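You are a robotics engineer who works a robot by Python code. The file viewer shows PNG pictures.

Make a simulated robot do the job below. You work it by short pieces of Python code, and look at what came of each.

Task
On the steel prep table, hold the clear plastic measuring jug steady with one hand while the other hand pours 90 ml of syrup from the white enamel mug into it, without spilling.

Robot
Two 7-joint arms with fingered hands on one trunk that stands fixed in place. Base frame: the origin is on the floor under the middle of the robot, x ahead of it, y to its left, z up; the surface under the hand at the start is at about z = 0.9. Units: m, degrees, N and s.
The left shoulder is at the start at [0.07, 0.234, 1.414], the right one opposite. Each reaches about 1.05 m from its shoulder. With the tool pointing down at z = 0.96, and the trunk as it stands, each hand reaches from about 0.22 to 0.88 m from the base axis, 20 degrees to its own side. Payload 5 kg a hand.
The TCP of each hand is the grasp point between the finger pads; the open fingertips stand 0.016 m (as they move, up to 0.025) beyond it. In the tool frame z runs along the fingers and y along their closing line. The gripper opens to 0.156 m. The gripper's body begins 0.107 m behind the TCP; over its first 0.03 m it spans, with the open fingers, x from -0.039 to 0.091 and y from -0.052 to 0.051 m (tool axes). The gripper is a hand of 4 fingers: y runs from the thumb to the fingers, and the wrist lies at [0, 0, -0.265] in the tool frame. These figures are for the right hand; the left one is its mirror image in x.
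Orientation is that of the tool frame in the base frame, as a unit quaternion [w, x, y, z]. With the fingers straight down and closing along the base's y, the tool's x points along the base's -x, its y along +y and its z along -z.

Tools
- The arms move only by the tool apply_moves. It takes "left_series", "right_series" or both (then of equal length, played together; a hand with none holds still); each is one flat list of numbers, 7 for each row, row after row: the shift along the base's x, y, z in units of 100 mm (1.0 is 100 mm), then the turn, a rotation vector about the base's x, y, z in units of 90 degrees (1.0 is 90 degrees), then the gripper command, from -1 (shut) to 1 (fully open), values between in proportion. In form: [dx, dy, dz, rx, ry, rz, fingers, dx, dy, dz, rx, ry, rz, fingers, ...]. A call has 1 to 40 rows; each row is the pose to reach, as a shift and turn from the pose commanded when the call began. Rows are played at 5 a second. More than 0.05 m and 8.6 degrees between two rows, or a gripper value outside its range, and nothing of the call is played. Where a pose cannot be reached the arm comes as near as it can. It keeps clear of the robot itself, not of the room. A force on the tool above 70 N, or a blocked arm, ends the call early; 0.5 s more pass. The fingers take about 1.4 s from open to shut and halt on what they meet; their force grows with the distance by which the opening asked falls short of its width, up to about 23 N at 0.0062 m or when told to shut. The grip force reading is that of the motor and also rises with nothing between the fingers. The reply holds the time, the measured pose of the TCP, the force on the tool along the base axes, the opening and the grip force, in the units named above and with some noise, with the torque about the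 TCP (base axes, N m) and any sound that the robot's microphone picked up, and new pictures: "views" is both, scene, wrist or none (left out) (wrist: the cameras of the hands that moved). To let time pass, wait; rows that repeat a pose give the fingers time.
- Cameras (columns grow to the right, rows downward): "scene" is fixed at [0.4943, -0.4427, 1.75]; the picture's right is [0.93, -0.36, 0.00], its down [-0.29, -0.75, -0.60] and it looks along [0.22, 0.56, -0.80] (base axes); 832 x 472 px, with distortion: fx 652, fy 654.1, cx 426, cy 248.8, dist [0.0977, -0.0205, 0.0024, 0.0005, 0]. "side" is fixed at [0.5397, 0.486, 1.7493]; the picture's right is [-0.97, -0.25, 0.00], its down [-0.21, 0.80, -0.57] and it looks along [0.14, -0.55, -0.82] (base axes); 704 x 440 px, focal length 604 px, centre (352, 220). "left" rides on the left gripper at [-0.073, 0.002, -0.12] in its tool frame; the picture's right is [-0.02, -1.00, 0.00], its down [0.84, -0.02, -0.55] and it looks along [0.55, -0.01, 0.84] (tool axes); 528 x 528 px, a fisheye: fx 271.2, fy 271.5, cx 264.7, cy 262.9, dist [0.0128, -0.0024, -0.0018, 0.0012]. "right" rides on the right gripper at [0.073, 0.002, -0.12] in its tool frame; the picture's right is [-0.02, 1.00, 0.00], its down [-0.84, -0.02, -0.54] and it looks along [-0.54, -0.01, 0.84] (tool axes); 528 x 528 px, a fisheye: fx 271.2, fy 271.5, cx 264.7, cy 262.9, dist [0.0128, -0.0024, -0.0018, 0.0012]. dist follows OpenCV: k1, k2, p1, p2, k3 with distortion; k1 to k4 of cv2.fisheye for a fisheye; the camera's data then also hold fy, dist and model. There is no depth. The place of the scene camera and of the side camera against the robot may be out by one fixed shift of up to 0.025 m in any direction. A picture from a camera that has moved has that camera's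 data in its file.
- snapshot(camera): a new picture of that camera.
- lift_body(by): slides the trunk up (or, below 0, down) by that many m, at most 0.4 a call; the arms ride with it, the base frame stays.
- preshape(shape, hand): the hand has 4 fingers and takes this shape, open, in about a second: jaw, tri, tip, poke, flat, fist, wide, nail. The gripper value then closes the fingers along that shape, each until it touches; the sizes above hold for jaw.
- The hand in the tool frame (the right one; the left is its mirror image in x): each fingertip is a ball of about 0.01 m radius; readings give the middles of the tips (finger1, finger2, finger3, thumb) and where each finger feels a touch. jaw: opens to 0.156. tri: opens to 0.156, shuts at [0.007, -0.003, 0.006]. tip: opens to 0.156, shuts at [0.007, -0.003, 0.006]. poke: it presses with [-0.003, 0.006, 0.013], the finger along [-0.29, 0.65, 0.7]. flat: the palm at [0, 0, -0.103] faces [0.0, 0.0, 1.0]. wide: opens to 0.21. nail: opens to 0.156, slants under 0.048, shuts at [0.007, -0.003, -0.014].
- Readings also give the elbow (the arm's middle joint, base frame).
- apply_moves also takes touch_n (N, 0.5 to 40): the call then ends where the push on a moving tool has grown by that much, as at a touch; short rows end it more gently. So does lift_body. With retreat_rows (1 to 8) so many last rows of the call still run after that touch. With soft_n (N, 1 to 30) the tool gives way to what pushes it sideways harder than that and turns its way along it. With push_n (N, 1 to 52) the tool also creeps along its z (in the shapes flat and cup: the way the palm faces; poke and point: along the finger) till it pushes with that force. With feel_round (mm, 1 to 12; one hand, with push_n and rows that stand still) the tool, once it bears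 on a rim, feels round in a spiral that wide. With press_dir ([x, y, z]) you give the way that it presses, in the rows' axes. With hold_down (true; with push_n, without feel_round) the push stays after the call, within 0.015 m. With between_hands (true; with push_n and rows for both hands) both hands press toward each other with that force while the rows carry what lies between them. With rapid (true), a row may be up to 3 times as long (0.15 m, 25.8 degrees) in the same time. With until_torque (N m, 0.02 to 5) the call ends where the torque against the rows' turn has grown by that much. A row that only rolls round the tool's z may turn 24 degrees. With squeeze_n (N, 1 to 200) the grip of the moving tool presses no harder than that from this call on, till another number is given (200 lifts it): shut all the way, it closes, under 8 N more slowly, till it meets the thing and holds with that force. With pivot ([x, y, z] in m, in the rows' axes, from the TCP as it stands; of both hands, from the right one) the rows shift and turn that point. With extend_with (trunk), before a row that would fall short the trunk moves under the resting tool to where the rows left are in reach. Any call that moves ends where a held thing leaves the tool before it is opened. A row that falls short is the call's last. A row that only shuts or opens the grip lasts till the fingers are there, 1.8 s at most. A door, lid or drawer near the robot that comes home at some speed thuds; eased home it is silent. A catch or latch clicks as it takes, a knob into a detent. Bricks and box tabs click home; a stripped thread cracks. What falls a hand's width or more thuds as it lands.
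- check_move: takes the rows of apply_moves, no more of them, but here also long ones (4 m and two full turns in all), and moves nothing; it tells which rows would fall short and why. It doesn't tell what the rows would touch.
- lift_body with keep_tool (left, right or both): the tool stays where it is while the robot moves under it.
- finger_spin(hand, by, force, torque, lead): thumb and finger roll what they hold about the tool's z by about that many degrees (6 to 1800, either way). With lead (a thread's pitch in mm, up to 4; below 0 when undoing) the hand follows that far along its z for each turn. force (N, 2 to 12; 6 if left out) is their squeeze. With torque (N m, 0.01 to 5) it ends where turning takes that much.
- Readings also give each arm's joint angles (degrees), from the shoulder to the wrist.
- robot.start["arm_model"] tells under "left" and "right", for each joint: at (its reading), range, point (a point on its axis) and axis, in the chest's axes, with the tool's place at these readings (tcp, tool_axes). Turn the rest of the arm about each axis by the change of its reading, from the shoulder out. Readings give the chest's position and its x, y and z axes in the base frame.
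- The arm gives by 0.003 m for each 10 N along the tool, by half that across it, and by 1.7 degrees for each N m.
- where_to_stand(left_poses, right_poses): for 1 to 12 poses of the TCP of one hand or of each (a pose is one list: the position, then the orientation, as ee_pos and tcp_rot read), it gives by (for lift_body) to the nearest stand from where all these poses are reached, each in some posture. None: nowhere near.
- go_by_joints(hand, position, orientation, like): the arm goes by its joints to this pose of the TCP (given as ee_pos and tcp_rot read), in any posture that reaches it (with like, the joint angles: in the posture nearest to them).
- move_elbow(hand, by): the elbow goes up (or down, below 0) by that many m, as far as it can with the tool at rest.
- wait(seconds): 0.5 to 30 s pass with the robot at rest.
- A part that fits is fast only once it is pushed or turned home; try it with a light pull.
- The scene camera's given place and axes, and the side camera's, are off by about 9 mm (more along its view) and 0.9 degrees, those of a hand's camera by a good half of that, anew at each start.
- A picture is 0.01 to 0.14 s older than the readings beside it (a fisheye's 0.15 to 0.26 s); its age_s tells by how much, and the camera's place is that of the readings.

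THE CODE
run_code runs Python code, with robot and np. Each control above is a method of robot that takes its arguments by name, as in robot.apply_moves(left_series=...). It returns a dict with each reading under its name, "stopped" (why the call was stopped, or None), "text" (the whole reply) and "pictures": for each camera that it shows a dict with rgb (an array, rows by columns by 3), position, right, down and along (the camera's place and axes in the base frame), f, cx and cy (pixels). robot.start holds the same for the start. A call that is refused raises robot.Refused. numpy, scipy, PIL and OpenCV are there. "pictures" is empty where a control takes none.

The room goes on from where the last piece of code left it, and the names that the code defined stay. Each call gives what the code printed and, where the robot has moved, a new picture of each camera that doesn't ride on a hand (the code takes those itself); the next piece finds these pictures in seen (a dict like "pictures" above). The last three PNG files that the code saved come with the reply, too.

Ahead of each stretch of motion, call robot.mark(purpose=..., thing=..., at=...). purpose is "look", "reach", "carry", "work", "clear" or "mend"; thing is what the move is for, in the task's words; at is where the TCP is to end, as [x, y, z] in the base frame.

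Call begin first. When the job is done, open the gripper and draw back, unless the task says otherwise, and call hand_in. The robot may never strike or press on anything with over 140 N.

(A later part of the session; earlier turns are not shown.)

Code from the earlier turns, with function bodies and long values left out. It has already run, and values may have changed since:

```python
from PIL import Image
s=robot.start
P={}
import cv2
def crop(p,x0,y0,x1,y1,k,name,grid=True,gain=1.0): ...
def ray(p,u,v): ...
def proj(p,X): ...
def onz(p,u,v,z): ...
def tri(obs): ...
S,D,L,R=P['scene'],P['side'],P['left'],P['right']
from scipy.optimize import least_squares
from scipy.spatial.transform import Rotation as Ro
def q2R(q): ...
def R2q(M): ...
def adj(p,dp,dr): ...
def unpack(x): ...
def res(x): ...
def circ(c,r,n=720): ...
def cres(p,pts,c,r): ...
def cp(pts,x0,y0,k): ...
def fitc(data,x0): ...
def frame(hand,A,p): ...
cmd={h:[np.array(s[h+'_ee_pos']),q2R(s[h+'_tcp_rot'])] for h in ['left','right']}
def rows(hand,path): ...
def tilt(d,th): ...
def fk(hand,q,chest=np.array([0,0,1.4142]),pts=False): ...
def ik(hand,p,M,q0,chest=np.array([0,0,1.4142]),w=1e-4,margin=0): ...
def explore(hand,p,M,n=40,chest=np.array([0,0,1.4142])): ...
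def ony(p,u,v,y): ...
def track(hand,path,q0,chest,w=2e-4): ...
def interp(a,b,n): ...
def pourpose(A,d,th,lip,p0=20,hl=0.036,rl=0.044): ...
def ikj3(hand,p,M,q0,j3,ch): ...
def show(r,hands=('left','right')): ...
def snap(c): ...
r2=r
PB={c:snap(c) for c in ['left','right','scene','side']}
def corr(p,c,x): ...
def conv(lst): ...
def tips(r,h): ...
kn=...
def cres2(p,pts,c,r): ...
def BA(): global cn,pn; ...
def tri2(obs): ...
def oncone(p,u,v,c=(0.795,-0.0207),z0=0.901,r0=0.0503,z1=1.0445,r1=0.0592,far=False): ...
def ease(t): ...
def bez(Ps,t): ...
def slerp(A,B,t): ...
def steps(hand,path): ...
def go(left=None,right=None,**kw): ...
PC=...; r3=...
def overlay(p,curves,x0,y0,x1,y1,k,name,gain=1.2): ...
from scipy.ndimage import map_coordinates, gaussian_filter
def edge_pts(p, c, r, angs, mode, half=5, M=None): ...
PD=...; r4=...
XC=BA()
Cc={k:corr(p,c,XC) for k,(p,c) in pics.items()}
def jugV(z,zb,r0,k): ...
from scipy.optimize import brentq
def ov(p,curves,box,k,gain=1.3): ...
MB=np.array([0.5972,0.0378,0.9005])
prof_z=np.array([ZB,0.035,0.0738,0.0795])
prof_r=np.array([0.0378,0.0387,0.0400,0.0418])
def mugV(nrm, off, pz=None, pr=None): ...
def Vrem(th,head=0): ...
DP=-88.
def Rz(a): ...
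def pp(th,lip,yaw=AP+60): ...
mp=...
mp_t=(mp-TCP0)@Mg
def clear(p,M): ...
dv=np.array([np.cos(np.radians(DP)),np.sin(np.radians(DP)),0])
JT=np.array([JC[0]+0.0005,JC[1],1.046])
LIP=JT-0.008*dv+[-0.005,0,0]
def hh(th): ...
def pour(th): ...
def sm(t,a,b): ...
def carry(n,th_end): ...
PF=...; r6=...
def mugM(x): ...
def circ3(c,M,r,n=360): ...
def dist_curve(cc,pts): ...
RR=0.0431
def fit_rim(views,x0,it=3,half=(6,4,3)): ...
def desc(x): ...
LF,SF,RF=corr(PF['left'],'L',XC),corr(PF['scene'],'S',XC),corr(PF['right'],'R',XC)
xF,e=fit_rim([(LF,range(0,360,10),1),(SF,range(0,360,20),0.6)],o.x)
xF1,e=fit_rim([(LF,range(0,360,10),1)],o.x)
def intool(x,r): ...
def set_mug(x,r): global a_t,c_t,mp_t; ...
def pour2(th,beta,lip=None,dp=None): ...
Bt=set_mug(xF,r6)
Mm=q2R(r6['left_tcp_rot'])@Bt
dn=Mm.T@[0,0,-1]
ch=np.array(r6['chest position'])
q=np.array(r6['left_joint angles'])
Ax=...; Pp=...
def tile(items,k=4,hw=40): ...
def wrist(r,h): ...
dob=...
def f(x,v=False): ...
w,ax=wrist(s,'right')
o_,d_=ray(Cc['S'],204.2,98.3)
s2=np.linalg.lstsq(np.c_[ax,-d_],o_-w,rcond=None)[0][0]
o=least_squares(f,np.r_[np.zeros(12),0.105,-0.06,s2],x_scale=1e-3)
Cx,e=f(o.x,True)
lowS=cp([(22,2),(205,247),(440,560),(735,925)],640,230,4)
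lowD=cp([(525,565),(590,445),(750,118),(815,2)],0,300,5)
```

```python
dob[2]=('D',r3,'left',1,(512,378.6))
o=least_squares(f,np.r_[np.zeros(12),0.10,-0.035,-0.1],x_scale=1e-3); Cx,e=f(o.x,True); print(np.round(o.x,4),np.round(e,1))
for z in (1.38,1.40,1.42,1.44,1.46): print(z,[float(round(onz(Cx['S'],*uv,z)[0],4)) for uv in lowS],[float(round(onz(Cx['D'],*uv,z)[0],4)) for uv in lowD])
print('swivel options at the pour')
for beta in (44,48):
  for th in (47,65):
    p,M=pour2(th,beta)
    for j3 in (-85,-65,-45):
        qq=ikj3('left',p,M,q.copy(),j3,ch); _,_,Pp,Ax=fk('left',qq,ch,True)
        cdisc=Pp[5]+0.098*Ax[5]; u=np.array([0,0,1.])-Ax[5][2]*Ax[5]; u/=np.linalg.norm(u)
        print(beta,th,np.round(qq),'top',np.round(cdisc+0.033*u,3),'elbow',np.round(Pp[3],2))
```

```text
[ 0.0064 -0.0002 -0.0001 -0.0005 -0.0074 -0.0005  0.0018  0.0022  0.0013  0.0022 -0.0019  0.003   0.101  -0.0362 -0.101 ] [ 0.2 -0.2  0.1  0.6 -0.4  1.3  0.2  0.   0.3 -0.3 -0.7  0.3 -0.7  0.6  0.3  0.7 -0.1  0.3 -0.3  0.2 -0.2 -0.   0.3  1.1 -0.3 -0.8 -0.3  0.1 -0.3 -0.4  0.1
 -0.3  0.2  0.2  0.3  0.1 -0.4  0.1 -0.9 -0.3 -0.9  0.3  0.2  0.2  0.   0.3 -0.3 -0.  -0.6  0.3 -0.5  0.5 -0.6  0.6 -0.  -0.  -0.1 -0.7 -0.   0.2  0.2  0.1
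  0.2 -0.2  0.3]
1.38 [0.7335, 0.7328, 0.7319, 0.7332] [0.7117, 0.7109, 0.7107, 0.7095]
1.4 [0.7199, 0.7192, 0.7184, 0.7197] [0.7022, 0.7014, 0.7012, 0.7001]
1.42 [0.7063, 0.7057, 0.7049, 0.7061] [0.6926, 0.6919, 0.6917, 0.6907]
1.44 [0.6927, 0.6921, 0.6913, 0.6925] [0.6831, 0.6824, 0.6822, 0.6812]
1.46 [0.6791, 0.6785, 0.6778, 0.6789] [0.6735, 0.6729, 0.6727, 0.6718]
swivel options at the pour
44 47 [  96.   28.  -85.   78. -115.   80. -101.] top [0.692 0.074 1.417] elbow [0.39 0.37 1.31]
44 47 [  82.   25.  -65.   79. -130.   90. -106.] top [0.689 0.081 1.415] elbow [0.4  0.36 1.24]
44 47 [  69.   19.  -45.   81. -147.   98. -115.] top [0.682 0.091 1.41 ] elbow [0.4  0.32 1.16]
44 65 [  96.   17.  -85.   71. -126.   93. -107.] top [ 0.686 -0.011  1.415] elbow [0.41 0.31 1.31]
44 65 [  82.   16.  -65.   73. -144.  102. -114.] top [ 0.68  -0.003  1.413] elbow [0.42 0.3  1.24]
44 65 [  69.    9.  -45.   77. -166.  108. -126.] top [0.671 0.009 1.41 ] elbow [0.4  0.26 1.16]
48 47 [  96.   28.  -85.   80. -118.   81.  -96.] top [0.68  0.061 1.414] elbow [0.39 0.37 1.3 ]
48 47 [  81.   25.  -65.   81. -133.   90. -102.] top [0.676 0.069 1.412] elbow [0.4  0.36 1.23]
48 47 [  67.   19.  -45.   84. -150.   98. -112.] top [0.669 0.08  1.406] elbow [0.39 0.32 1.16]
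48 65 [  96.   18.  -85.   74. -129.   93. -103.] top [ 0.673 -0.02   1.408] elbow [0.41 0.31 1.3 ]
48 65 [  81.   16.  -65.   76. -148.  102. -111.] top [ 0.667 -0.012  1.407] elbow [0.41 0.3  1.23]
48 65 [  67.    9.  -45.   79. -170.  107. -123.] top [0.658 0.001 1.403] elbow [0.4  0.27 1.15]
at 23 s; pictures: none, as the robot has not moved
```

```python
XC2=XC.copy(); XC2[3:15]+=o.x[:12]
LIP=JT-0.008*dv+[-0.001,0,0]
BETA=40
pe,Me=pour2(44,BETA); p0,M0=cmd['left']
pl=[(p0+(pe-p0)*ease(t),slerp(M0,Me,ease(t)),-1) for t in np.linspace(0,1,7)[1:]]
full=pl+[(*pour2(th,BETA),-1) for th in (50,56,62,68,74)]
c=robot.check_move(left_series=rows('left',full)); print(c['text'].split('\n')[0],steps('left',pl),np.min([clear(p,M) for p,M,g in full],0))
def mugfit(p,r):
    M=q2R(r['left_tcp_rot']); a=M@a_t; c=np.array(r['left_ee_pos'])+M@c_t
    ax=np.cross([0,0,1],a); ax=ax/np.linalg.norm(ax)*np.arccos(a[2])
    return fit_rim([(p,range(0,360,10),1)],np.r_[c,ax[:2]],it=4,half=(9,6,4,3))
if c['text'].startswith('every row'):
    robot.mark(purpose='work',thing='white enamel mug',at=pour2(66,BETA)[0].tolist())
    r=go(pl); show(r); r7=r; print(r.get('left_touch'))
    PG={c:snap(c) for c in ['left','right','scene','side']}
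    LG=corr(PG['left'],'L',XC); xG,e=mugfit(LG,r7); print(xG,e,desc(xG),intool(xG,r7))
    overlay(LG,[circ3(xG[:3],mugM(xG),RR,48)],150,100,440,390,4,'a.png',1.4); crop(PG['right'],90,0,350,330,3,'b.png',gain=1.4)
```

```text
every row is in reach (np.float64(0.0018), np.float64(2.96)) [0.015 0.03  0.121]
t 24.4 stopped None chest [0.0, -0.0002, 1.2674]
left [0.7922, 0.0422, 1.1227] [0.227, 0.508, 0.819, 0.138] F [0.1, -0.1, -2.9] T [-0.03, 0.0, -0.02] gap 0.0692 gf 23.2 q [92.9, 28.2, -79.9, 75.3, -112.7, 80.3, -106.8] el [0.3961, 0.3684, 1.2899]
right [0.8076, -0.117, 1.0117] [-0.414, 0.579, 0.55, 0.438] F [0.7, 0.6, 0.2] T [-0.02, 0.06, 0.01] gap 0.0211 gf 11.5 q [78.4, 31.5, -111.0, 38.5, 4.1, 75.9, 158.0] el [0.3783, -0.3899, 1.1902]
[[-0.0205, 0.0388, 0.0047], [0.0208, 0.0381, 0.0072], [0.0204, -0.0387, 0.0076], [-0.0231, -0.0379, 0.004]]
[0.79560349 0.01727746 1.14480796 0.77989434 0.0271379 ] 0.5363131227712818 (np.float64(44.71169867566557), np.float64(-88.00708906232641), array([ 0.79666864, -0.01333328,  1.1144854 ])) (array([-0.0287,  0.0016, -0.0171]), array([-0.804,  0.03 , -0.595]), np.float64(36.5))
at 25 s; pictures: scene, side, a.png, b.png
```

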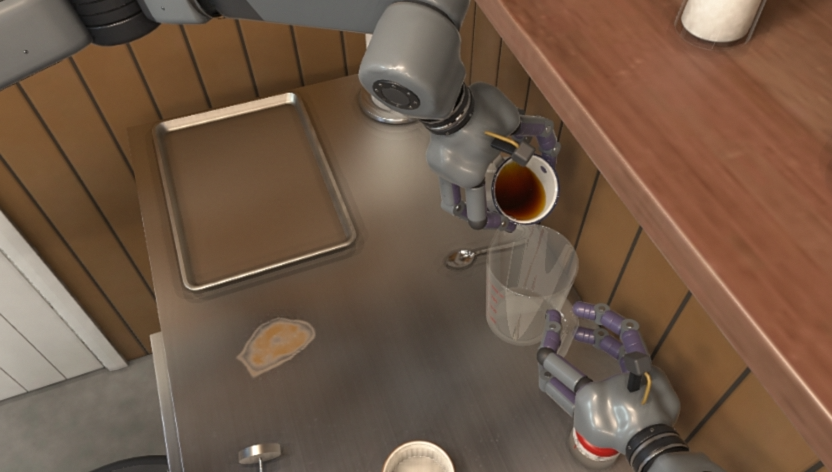

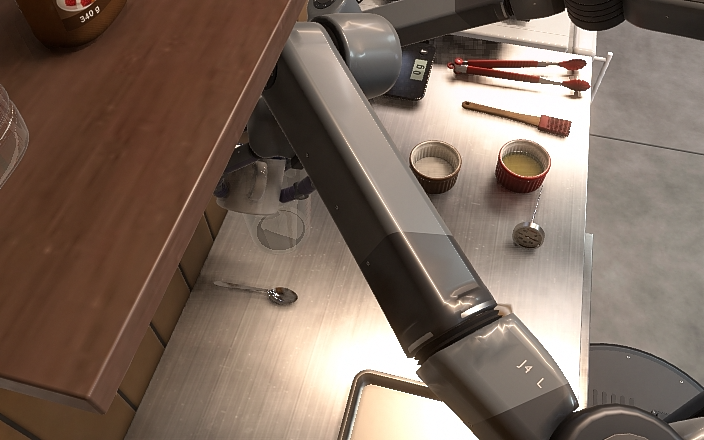

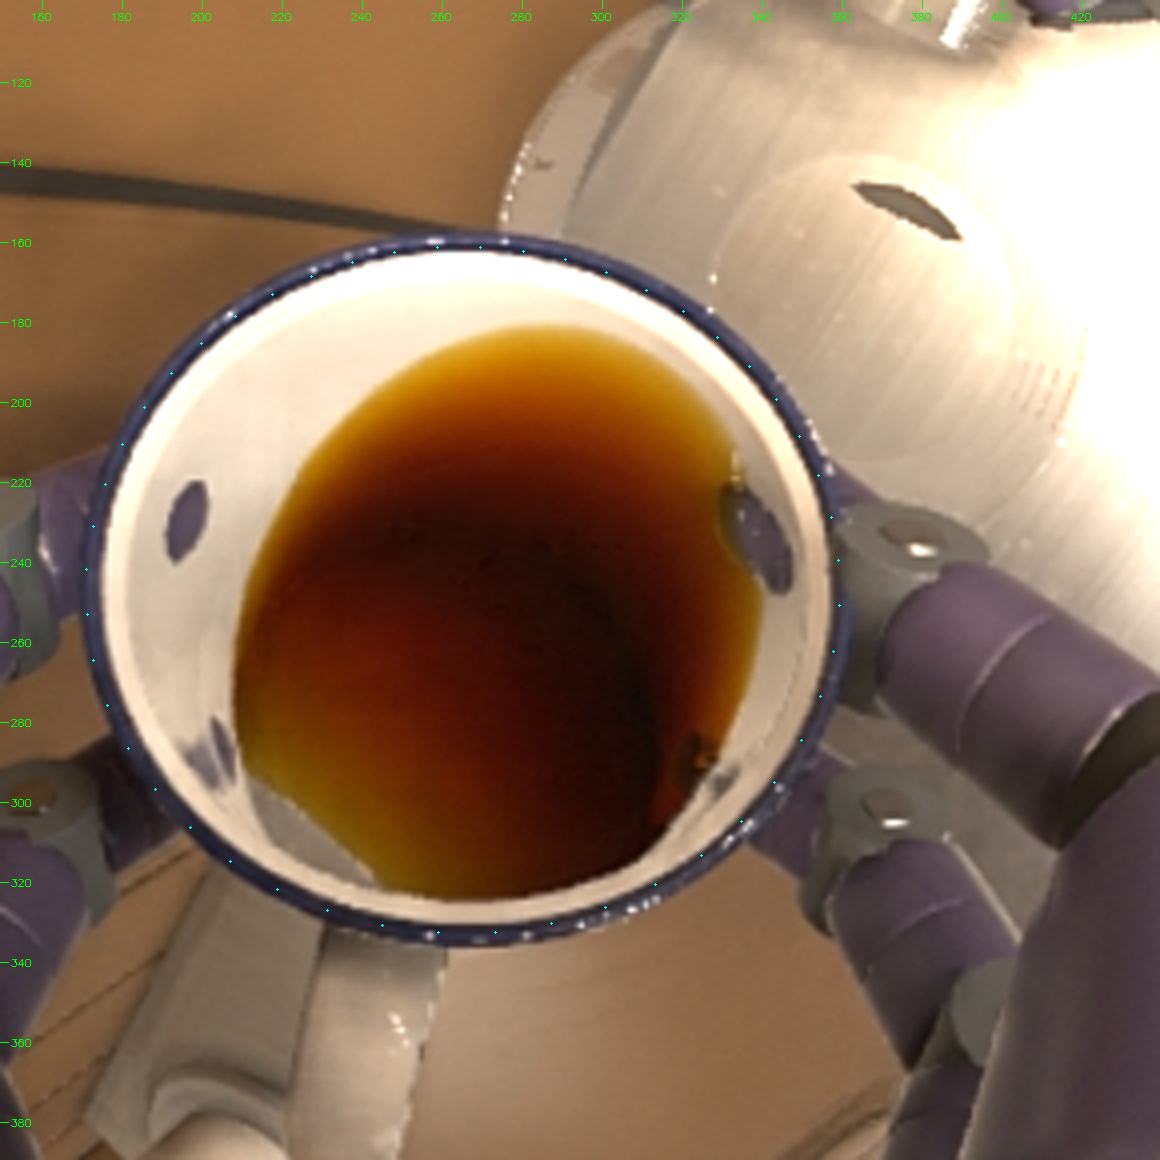

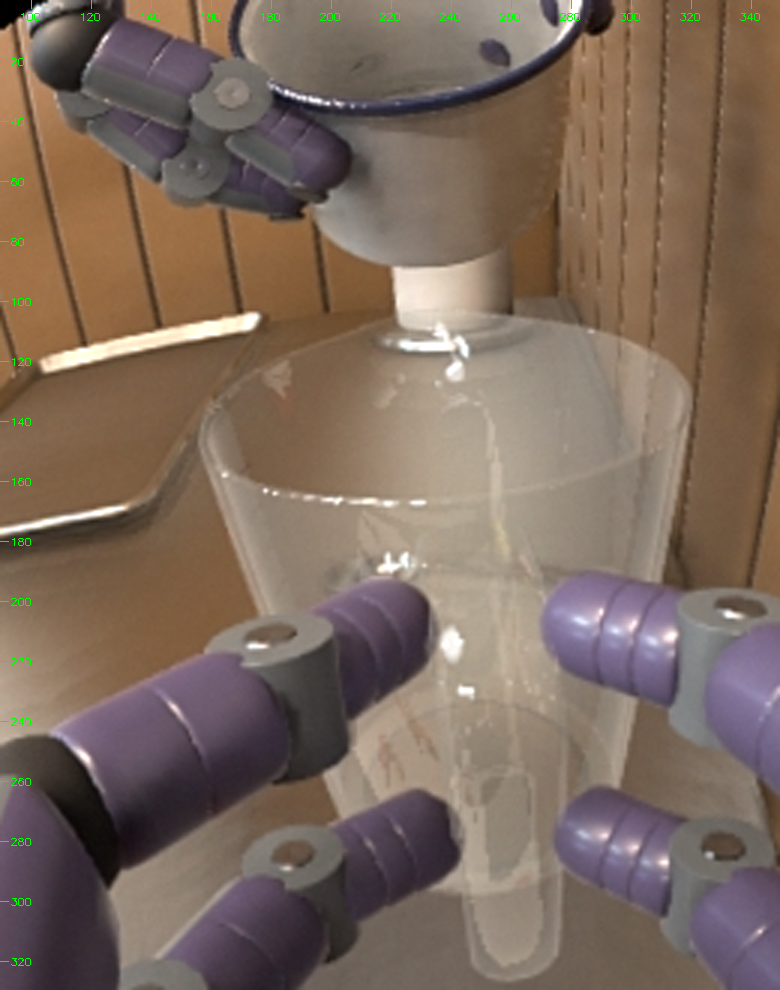

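```python
from skimage import measure as skm
```

```text
Traceback (most recent call last):
  File "code36", line 2, in <module>
    from skimage import measure as skm
ModuleNotFoundError: No module named 'skimage'
at 25 s; pictures: none, as the robot has not moved
```

```python
ZR=0.0784   # rim bead centre over the mug's base
def liquid_contour(p,x):
    k=4; im=cv2.resize(p['rgb'],None,fx=k,fy=k,interpolation=cv2.INTER_CUBIC).astype(float)
    im=cv2.GaussianBlur(im,(0,0),2)
    ratio=(im[...,2]+2)/(im[...,0]*0.5+im[...,1]*0.5+2)
    Mm=mugM(x); poly=((proj(p,circ3(x[:3],Mm,0.040,120))+0.5)*k-0.5).astype(np.int32)
    ins=np.zeros(ratio.shape,np.uint8); cv2.fillPoly(ins,[poly],1)
    m=((ratio<0.68)&(ins>0)).astype(np.uint8)
    cs,_=cv2.findContours(m,cv2.RETR_EXTERNAL,cv2.CHAIN_APPROX_NONE); c=max(cs,key=cv2.contourArea)[:,0,:].astype(float)
    dist=cv2.distanceTransform(ins,cv2.DIST_L2,3); B=im[...,2]; out=[]
    n=len(c)
    for i in range(0,n,12):
        if dist[int(c[i,1]),int(c[i,0])]<8: continue
        t=c[(i+10)%n]-c[i-10]; t/=np.linalg.norm(t)+1e-9; nn=np.array([t[1],-t[0]])
        ss=np.arange(-10,10.1,0.5); qn=c[i]+ss[:,None]*nn; pr=map_coordinates(B,[qn[:,1],qn[:,0]],order=1)
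        j=np.argmax(np.abs(np.gradient(pr))); out.append((qn[j]+0.5)/k-0.5)
    return np.array(out)
def hit_mug(p,x,uvs,pz,pr):
    Mm=mugM(x); base=x[:3]-ZR*Mm[:,2]; out=[]; kind=[]
    for uv in uvs:
        o_,d_=ray(p,*uv); o_=Mm.T@(o_-base); d_=Mm.T@d_
        t0=(pz[-1]-o_[2])/d_[2]; t1=(pz[0]-o_[2])/d_[2]; ts=np.linspace(t0,t1,800); Pn=o_+ts[:,None]*d_
        g=np.hypot(Pn[:,0],Pn[:,1])-np.interp(Pn[:,2],pz,pr); i=np.where(g>0)[0]
        if len(i) and i[0]>0:
            i=i[0]; w=-g[i-1]/(g[i]-g[i-1]); out.append(Pn[i-1]*(1-w)+Pn[i]*w); kind.append(0)
        else: out.append(Pn[-1]); kind.append(1 if not len(i) else 2)
    return np.array(out),np.array(kind)
def gauge(p,x,name=None,pz=None,pr=None,v=True):
    pz=prof_z if pz is None else pz; pr=prof_r if pr is None else pr
    uvs=liquid_contour(p,x); Pn,kind=hit_mug(p,x,uvs,pz,pr); Mm=mugM(x); up=Mm.T@[0,0,1]
    h=Pn@up; offw=np.median(h[kind==0]); offb=np.median(h[kind==1]) if (kind==1).sum()>2 else np.nan
    def nf(y): return Ro.from_rotvec([y[0],y[1],0]).as_matrix()@up
    ok=kind<2
    o=least_squares(lambda y:np.r_[(Pn[ok]@nf(y)-y[2])/0.0004,y[0]/0.05,y[1]/0.05],[0,0,offw],loss='cauchy',x_scale=[0.01,0.01,0.001])
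    n2=nf(o.x); res=dict(Vwall=mugV(up,offw,pz,pr),Vbot=mugV(up,offb,pz,pr) if offb==offb else np.nan,Vfree=mugV(n2,o.x[2],pz,pr),tilt=np.degrees(np.arccos(up[2])),tiltfree=np.degrees(np.arccos(n2[2])),
        head=(o.x[2]-(n2[2]*pz[-1]-np.hypot(n2[0],n2[1])*pr[-1]))*1000,mad=np.median(np.abs(Pn[ok]@n2-o.x[2]))*1000,nb=(kind==1).sum())
    if v: print({k:round(float(a),2) for k,a in res.items()})
    if name:
        im=crop(p,160,140,380,350,4,None,gain=1.2)
        for (u,v_),e in zip(uvs,Pn@n2-o.x[2]): cv2.circle(im,(int((u-160+.5)*4),int((v_-140+.5)*4)),2,(0,255,0) if abs(e)<0.0007 else ((255,0,0) if e>0 else (0,0,255)),-1)
        Image.fromarray(im).save(name)
    return res
LD_=corr(PD['left'],'L',XC); xD,e=fit_rim([(LD_,range(0,360,10),1)],[0.5974,0.0379,0.9789,0,0]); print(xD)
gauge(LD_,xD,'a.png'); gauge(LF,xF1,'b.png'); gauge(LG,xG,'c.png');
```

```text
[ 0.59764595  0.03775873  0.97836264 -0.01705886  0.01638343]
{'Vwall': 149.5, 'Vbot': nan, 'Vfree': 155.38, 'tilt': 1.36, 'tiltfree': 3.06, 'head': -40.45, 'mad': 0.32, 'nb': 0.0}
{'Vwall': 151.45, 'Vbot': nan, 'Vfree': 160.01, 'tilt': 33.43, 'tiltfree': 30.55, 'head': -14.9, 'mad': 0.37, 'nb': 2.0}
{'Vwall': 137.8, 'Vbot': 135.37, 'Vfree': 134.75, 'tilt': 44.71, 'tiltfree': 44.53, 'head': -4.83, 'mad': 1.0, 'nb': 10.0}
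at 25 s; pictures: a.png, b.png, c.png
```

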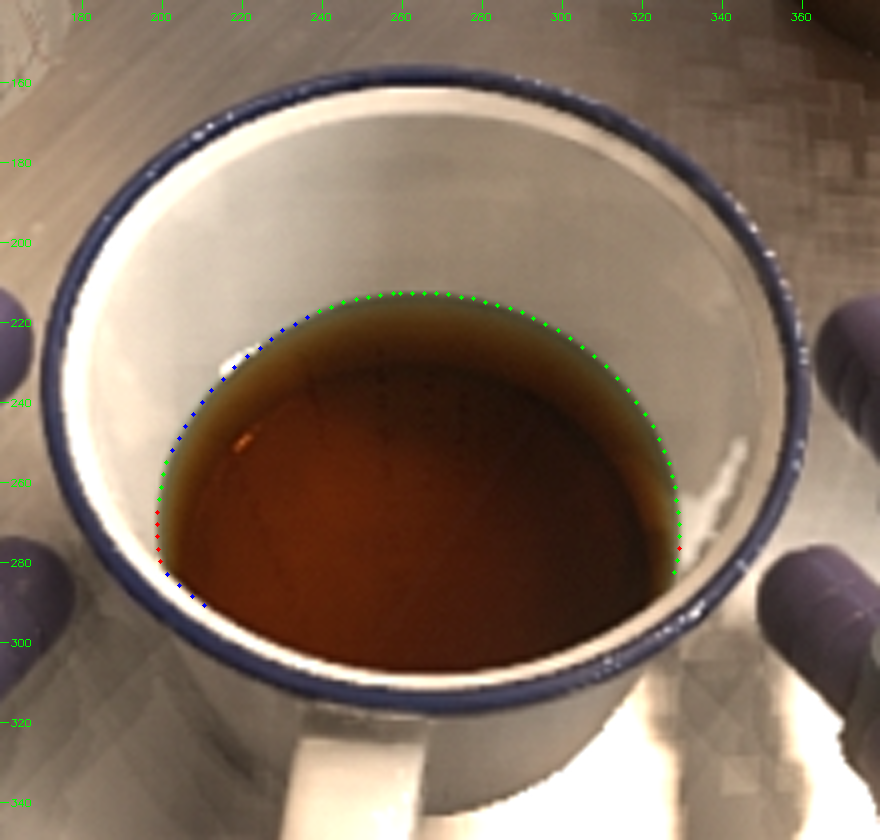

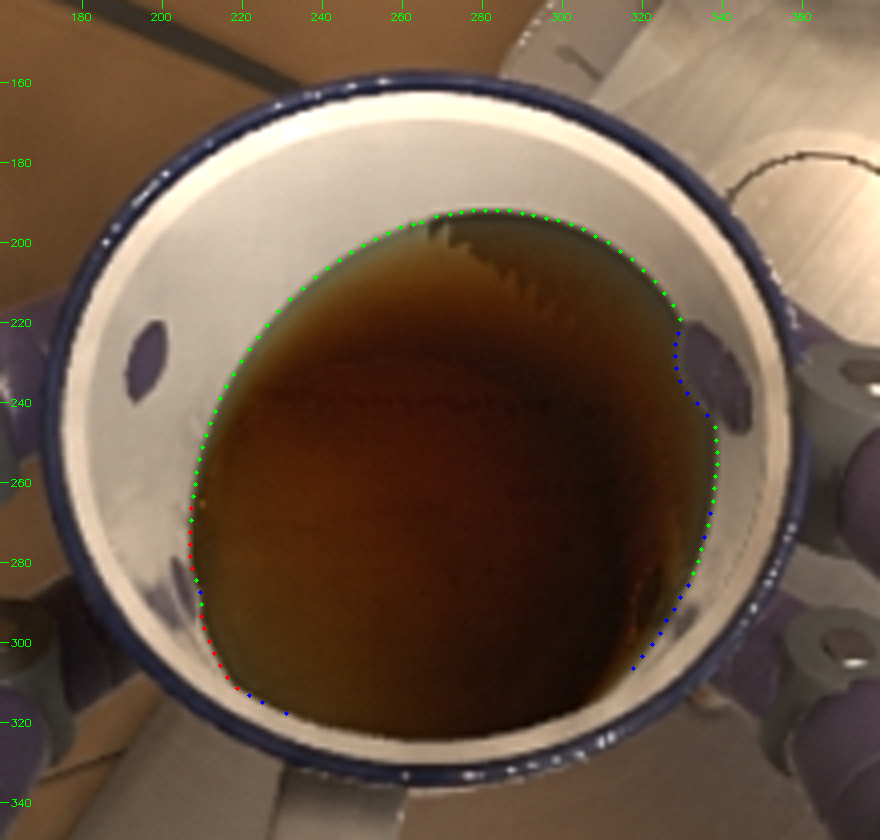

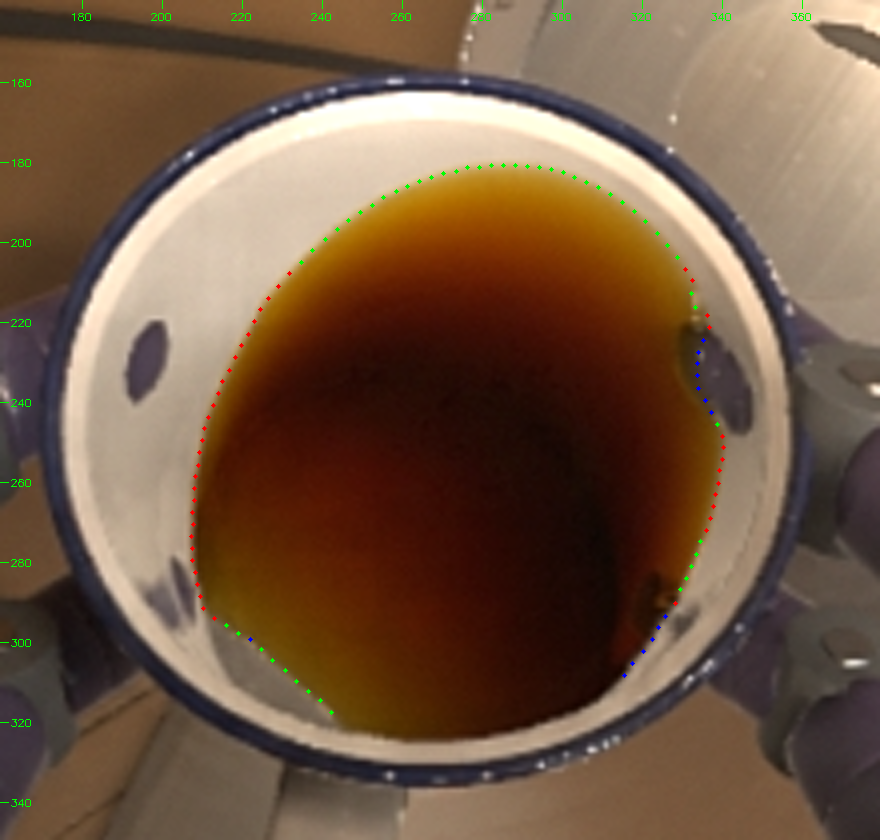

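```python
def bead_edges(p,x,step=6):
    g=p['rgb'].astype(float); g=np.log(g[...,0]*0.6+g[...,1]*0.4+8); Mm=mugM(x); cc=proj(p,x[:3])[0]; outer=[];inner=[]
    for a in np.radians(np.arange(0,360,step)):
        X_=x[:3]+RR*(Mm@[np.cos(a),np.sin(a),0]); T=Mm@[-np.sin(a),np.cos(a),0]
        u,u2=proj(p,np.array([X_,X_+1e-3*T])); t=(u2-u)/np.linalg.norm(u2-u); nn=np.array([t[1],-t[0]])
        if nn@(u-cc)<0: nn=-nn
        ss=np.arange(-6,6.01,0.1); pr=0
        for k in (-1.5,0,1.5):
            q_=u+ss[:,None]*nn+k*t; pr=pr+map_coordinates(np.exp(g),[q_[:,1],q_[:,0]],order=3,prefilter=False)
        gr=np.gradient(pr); i=np.argmin(np.where(ss<0,gr,0)); j=np.argmax(np.where(ss>0.8,gr,0))
        inner.append(u+ss[i]*nn)
        if gr[j]>2.5 and ss[j]<5: outer.append(u+ss[j]*nn)
    return np.array(outer),np.array(inner)
def rays(p,uvs): return np.array([ray(p,*uv)[1] for uv in uvs])
def ray_circle(o_,Ds,c,Mm,R_):
    # signed distance (outward +) of rays from a circle
    a=np.linspace(0,2*np.pi,720,endpoint=False); E=np.c_[np.cos(a),np.sin(a),0*a]@Mm.T; Cn=c+R_*E-o_; Un=Cn/np.linalg.norm(Cn,axis=1)[:,None]
    i=np.argmax(Ds@Un.T,1); T=np.cross(Mm[:,2],E[i]); N=np.cross(T,Un[i]); N/=np.linalg.norm(N,axis=1)[:,None]; N*=np.sign((N*E[i]).sum(1))[:,None]
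    return (Ds*N).sum(1)*np.linalg.norm(Cn[i],axis=1)
for nm,p,x in [('D',LD_,xD),('F',LF,xF1),('G',LG,xG)]:
    ou,inn=bead_edges(p,x); Do,Di=rays(p,ou),rays(p,inn)
    o=least_squares(lambda y:ray_circle(p['position'],Do,y[:3],mugM(y),RR)*1000-1.3,x,x_scale=[1e-3]*3+[1e-2]*2,loss='cauchy',f_scale=0.15)
    print(nm,len(ou),np.round(o.x,4),np.round(x,4),np.median(np.abs(o.fun)).round(3)); print('  inner',np.round(ray_circle(p['position'],Di,o.x[:3],mugM(o.x),RR)[::4]*1000,1))
crop(PG['left'],195,260,275,340,12,'a.png',gain=1.5)
```

```text
D 60 [ 0.5972  0.0372  0.9787  0.0013 -0.0128] [ 0.5976  0.0378  0.9784 -0.0171  0.0164] 0.072
  inner [-1.6 -1.5 -1.2 -1.  -1.3 -1.4 -1.5 -1.2 -1.2 -1.1 -1.  -1.2 -1.3 -1.5 -1.6]
F 49 [ 0.7885  0.0274  1.148   0.5573 -0.0562] [ 0.7878  0.0275  1.1488  0.5821 -0.0406] 0.162
  inner [-1.6 -1.6 -1.7 -1.6 -1.2 -0.8 -0.3  0.1  0.1 -0.5 -1.  -1.5 -1.8 -1.7 -1.7]
G 46 [0.795  0.0172 1.1442 0.7954 0.0294] [0.7956 0.0173 1.1448 0.7799 0.0271] 0.128
  inner [-0.4 -0.9 -1.1 -1.3 -1.  -1.  -1.  -1.  -1.3 -1.7 -1.3 -0.7 -0.3  0.1 -0.1]
at 25 s; pictures: a.png
```

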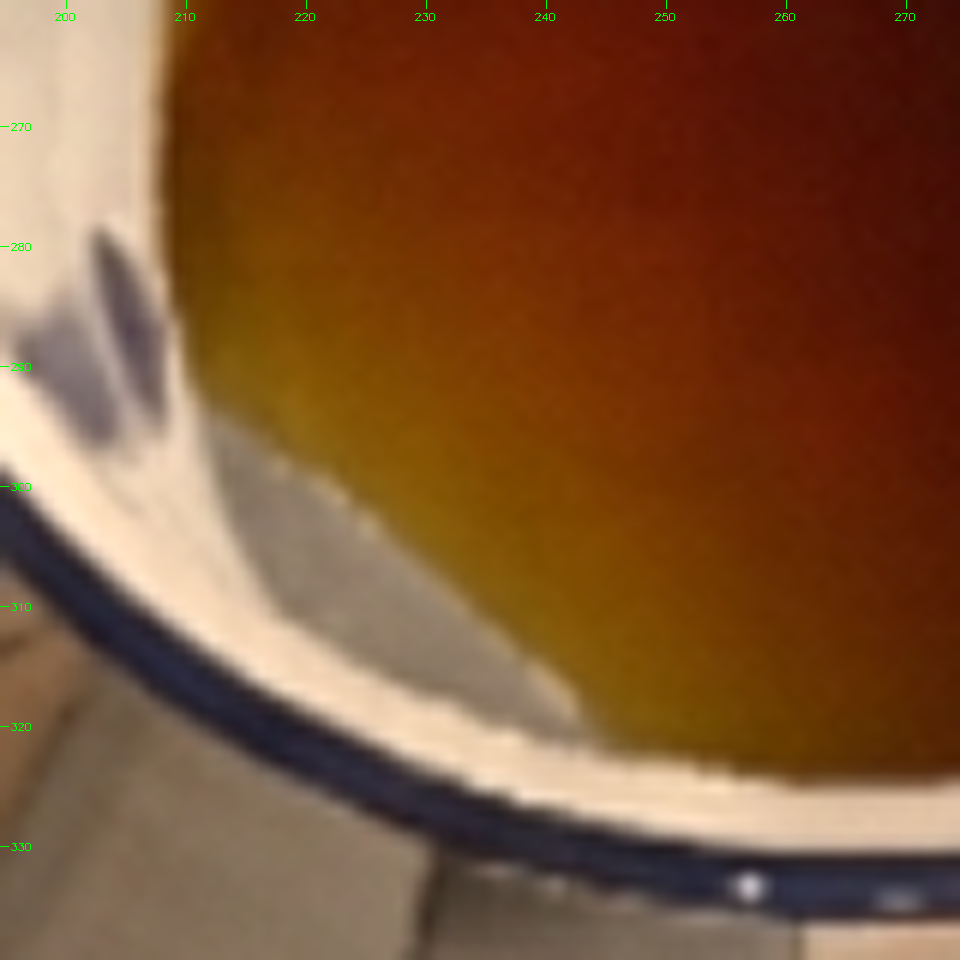

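```python
def view_data(p,x):
    ou,inn=bead_edges(p,x); uvs=liquid_contour(p,x)
    # drop outline points at the fingertip blots
    keep=~(((uvs[:,0]>326)&(uvs[:,1]>212)&(uvs[:,1]<250))|((uvs[:,0]>316)&(uvs[:,1]>280)&(uvs[:,1]<300)))
    Dl=rays(p,uvs[keep]); near=ray_circle(p['position'],Dl,x[:3]-0.0045*mugM(x)[:,2],mugM(x),0.0403)>-0.0018
    near&=uvs[keep][:,1]>262
    return dict(p=p,x=x.copy(),Di=rays(p,inn),Do=rays(p,ou),uv=uvs[keep][~near],Dl=Dl[~near])
def model_curve(x,sh,V=None,off=None,dn=(0,0)):
    rb,rt,zb=sh[:3]; pz=np.array([zb,0.0738,0.0795]); pr=np.array([rb,rt,rt+0.0012])
    Mm=mugM(x); up=Mm.T@(Ro.from_rotvec([dn[0],dn[1],0]).as_matrix()@[0,0,1])
    if off is None: off=brentq(lambda f:mugV(up,f,pz,pr)-V,-0.05,0.1,xtol=1e-9)
    a=np.linspace(0,2*np.pi,720,endpoint=False); e=np.c_[np.cos(a),np.sin(a)]; s_=e@up[:2]; k=(rt-rb)/(0.0738-zb)
    z=(off-(rb-k*zb)*s_)/(up[2]+k*s_); r=rb+k*(z-zb); lo=z<zb
    Pn=np.c_[r[:,None]*e,z]
    if lo.any():
        u=up[:2]/np.linalg.norm(up[:2]); d0=(off-up[2]*zb)/np.linalg.norm(up[:2]); w=np.array([-u[1],u[0]]); hw=np.sqrt(max(rb*rb-d0*d0,1e-9))
        i0=np.where(lo&~np.roll(lo,1))[0][0]; idx=(i0+np.arange(lo.sum()))%720
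        Pn[idx]=np.c_[d0*u+np.linspace(-hw,hw,lo.sum()+2)[1:-1,None]*w,np.full(lo.sum(),zb)]
    return (Pn@Mm.T)+x[:3]-ZR*Mm[:,2],off,up,pz,pr
def dcurve(cc,pts):
    i=np.argmin(((pts[:,None]-cc[None])**2).sum(2),1); n=len(cc); t=cc[(i+1)%n]-cc[i-1]; t/=np.linalg.norm(t,axis=1)[:,None]; d=pts-cc[i]
    return d[:,0]*t[:,1]-d[:,1]*t[:,0]
def view_res(vd,x,sh,V,dn):
    p=vd['p']; Mm=mugM(x)
    ri=(ray_circle(p['position'],vd['Di'],x[:3],Mm,RR)*1000+sh[3])/0.15
    ro=(ray_circle(p['position'],vd['Do'],x[:3],Mm,RR)*1000-sh[3])/0.25
    cc=proj(p,model_curve(x,sh,V,dn=dn)[0]); rl=dcurve(cc,vd['uv'])/0.3
    return np.r_[ri,ro,rl]
VD=[view_data(LD_,xD),view_data(LF,xF1),view_data(LG,xG)]
def fj(y):
    sh=y[:4]; V=y[4]; r=[]
    for i,vd in enumerate(VD):
        x=y[5+7*i:10+7*i]; dn=y[10+7*i:12+7*i]; r+=[view_res(vd,x,sh,V,dn)]
        r+=[np.repeat(dn/0.02,9)]
    r+=[np.repeat(y[8:10]/0.02,9),np.repeat(y[10:12]/0.005,9)]
    return np.concatenate(r)
y0=np.r_[0.0378,0.040,0.003,1.3,147,np.concatenate([np.r_[vd['x'],0,0] for vd in VD])]
sc=np.r_[1e-3,1e-3,1e-3,0.3,3,([1e-3]*3+[1e-2]*4)*3]
oj=least_squares(lambda z:fj(y0+z*sc),np.zeros(len(y0)),loss='soft_l1',diff_step=None,jac='2-point',max_nfev=40); yj=y0+oj.x*sc
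print(np.round(yj[:5],5)); print(np.round(yj[5:].reshape(3,7),4)); print(np.median(np.abs(oj.fun)))
for i,vd in enumerate(VD):
    x=yj[5+7*i:10+7*i]; print(desc(x)[:2]); overlay(vd['p'],[model_curve(x,yj[:4],yj[4],dn=yj[10+7*i:12+7*i])[0][::8],circ3(x[:3]-(ZR-yj[2])*mugM(x)[:,2],mugM(x),yj[0],60)],160,140,380,350,4,'abc'[i]+'.png',1.3)
```

```text
[  0.03929   0.03938   0.00516   1.24465 141.00371]
[[ 0.5973  0.0373  0.9787 -0.0016  0.0071 -0.0021  0.0026]
 [ 0.7871  0.0271  1.1481  0.5847 -0.079  -0.0098 -0.0062]
 [ 0.7949  0.0174  1.1441  0.7671 -0.0156  0.014   0.0043]]
0.5002942564694173
(np.float64(0.4141952333754282), np.float64(12.476042143579628))
(np.float64(33.80693607475053), np.float64(-97.69298765655076))
(np.float64(43.96069794538688), np.float64(-91.16679616473196))
at 25 s; pictures: a.png, b.png, c.png
```

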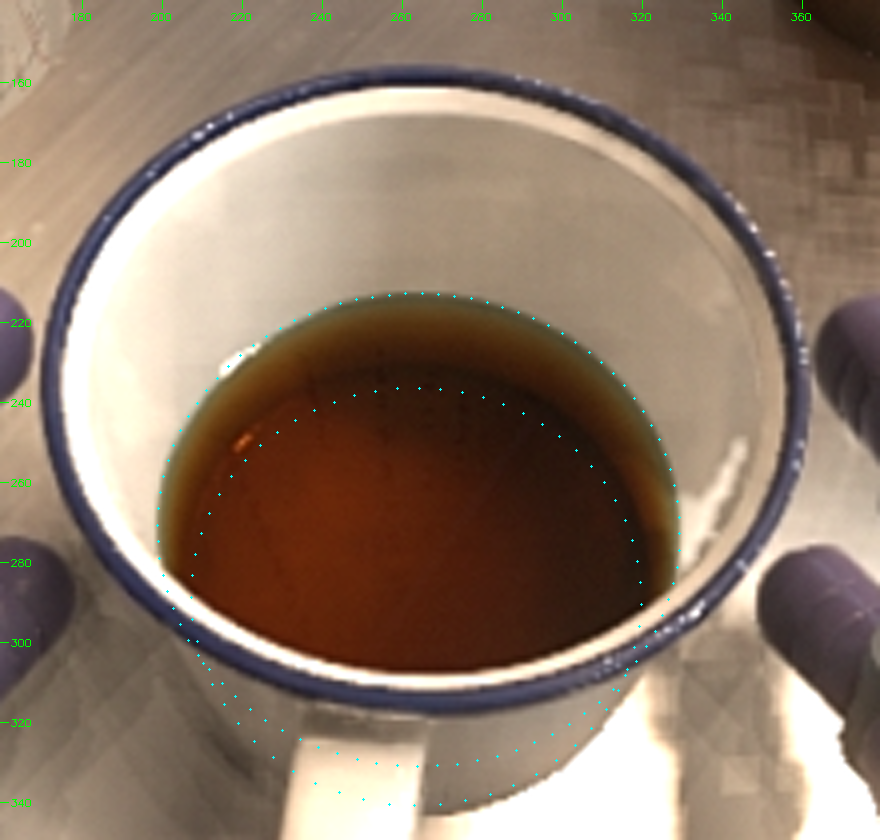

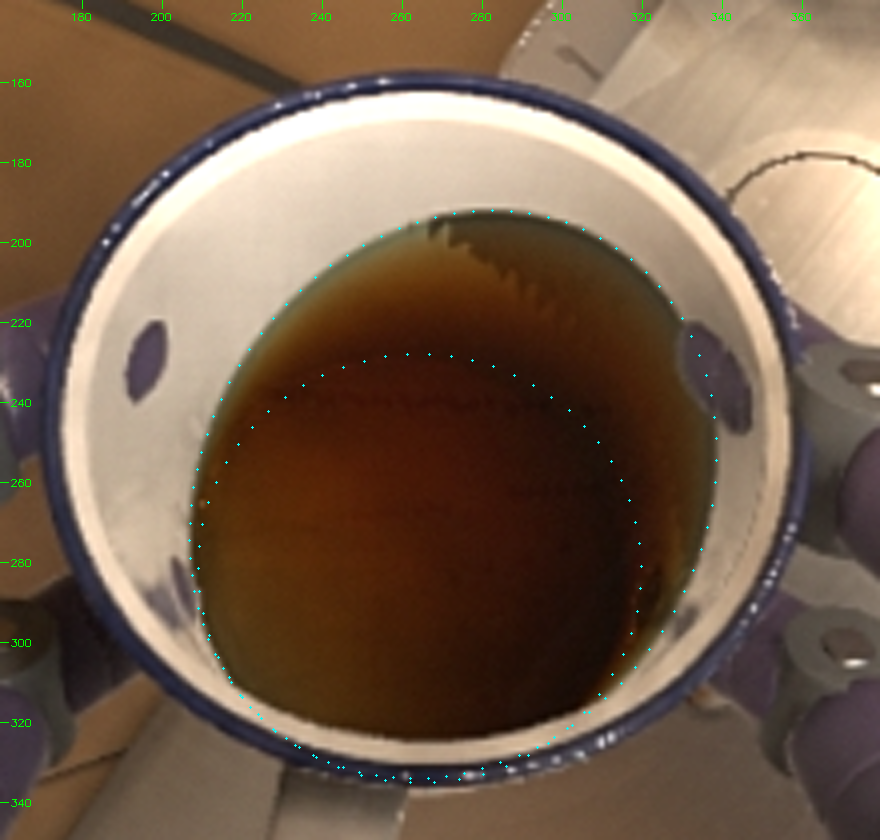

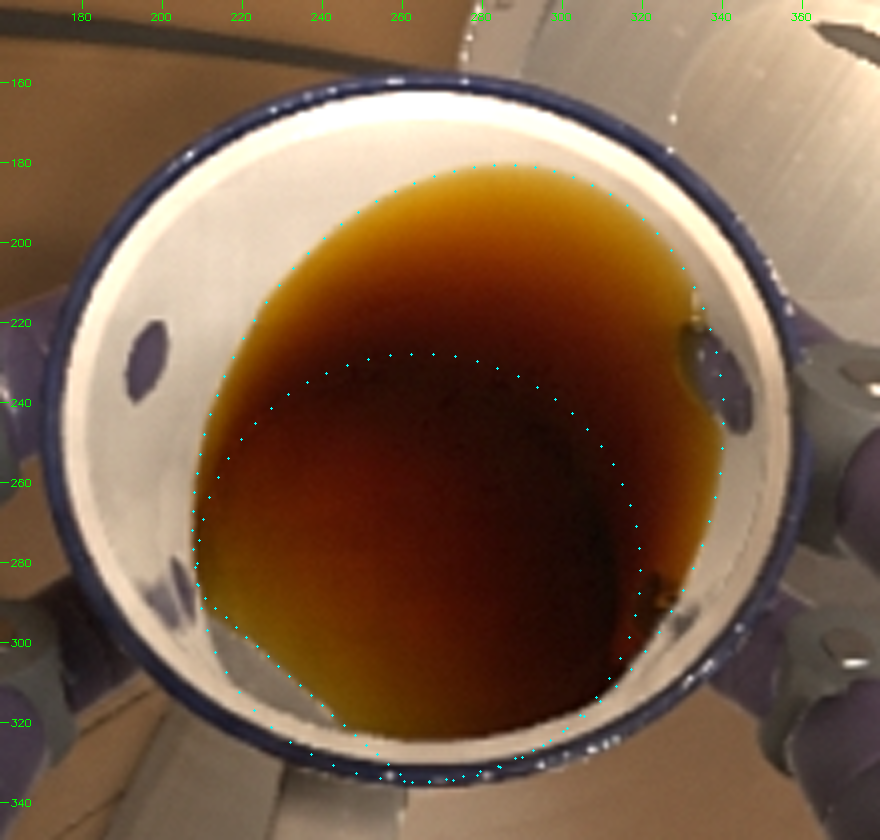

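```python
SH=yj[:4].copy(); V0=yj[4]
prof_z=np.array([SH[2],0.0738,0.0795]); prof_r=np.array([SH[0],SH[1],0.0418])
for th in range(56,74,2): print(th,round(V0-Vrem(th),1),round(V0-Vrem(th,0.001),1),round(V0-Vrem(th,0.002),1))
xGj=yj[19:24].copy(); Bt=set_mug(xGj,r7)
def tilt_path(th0,th1,prof):
    p0,M0=cmd['left']; pa,Ma=pour2(th0,BETA); out=[]
    for i,f_ in enumerate(prof):
        w=1-sm((i+1)/len(prof),0,0.6); p,M=pour2(th0+(th1-th0)*f_,BETA)
        out.append((p+w*(p0-pa),Ro.from_rotvec(w*Ro.from_matrix(M0@Ma.T).as_rotvec()).as_matrix()@M,-1))
    return out
vel=np.array([0.6,1.4,1.8,1.8,1.7,1.6,1.5,1.4,1.3,1.2,1.1,1.0,0.8,0.5]); prof=np.cumsum(vel)/vel.sum()
pl=tilt_path(44,62,prof)
c=robot.check_move(left_series=rows('left',pl)); print(c['text'].split('\n')[0],steps('left',pl),np.min([clear(p,M) for p,M,g in pl],0))
assert V0-Vrem(62)<84 and c['text'].startswith('every row')
robot.mark(purpose='work',thing='pour syrup from the white enamel mug into the measuring jug',at=pl[-1][0].tolist())
r=go(pl,views='both'); r8=r; show(r)
PH=dict(r['pictures']); print({k:v['age_s'] for k,v in PH.items()}); PH['right']=snap('right')
crop(PH['left'],150,60,460,370,3,'a.png',gain=1.2); crop(PH['right'],90,0,350,330,3,'b.png',gain=1.4); crop(PH['scene'],450,130,610,360,5,'c.png',gain=1.3)
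```

```text
56 46.8 41.1 35.3
58 56.6 51.2 45.6
60 66.0 60.8 55.4
62 74.7 69.8 64.6
64 83.0 78.3 73.3
66 90.8 86.3 81.6
68 98.0 93.8 89.3
70 104.8 100.8 96.6
72 111.1 107.4 103.4
every row is in reach (np.float64(0.0006), np.float64(1.91)) [0.014  0.0341 0.135 ]
t 30.0 stopped None chest [-0.0001, -0.0002, 1.2674]
left [0.7911, 0.0378, 1.1244] [0.137, 0.519, 0.8, 0.266] F [0.5, 0.4, -2.9] T [-0.02, -0.04, -0.02] gap 0.0692 gf 23.3 q [98.2, 17.5, -87.0, 68.0, -119.1, 91.4, -107.7] el [0.4117, 0.3059, 1.3192]
right [0.8075, -0.117, 1.0117] [-0.414, 0.579, 0.55, 0.438] F [0.4, -0.6, 0.1] T [-0.04, 0.02, 0.02] gap 0.0211 gf 11.9 q [78.4, 31.5, -111.0, 38.5, 4.1, 75.9, 158.1] el [0.3783, -0.3899, 1.1902]
{'scene': 0.026, 'left': 0.214}
at 30 s; pictures: scene, side, a.png, b.png, c.png
```

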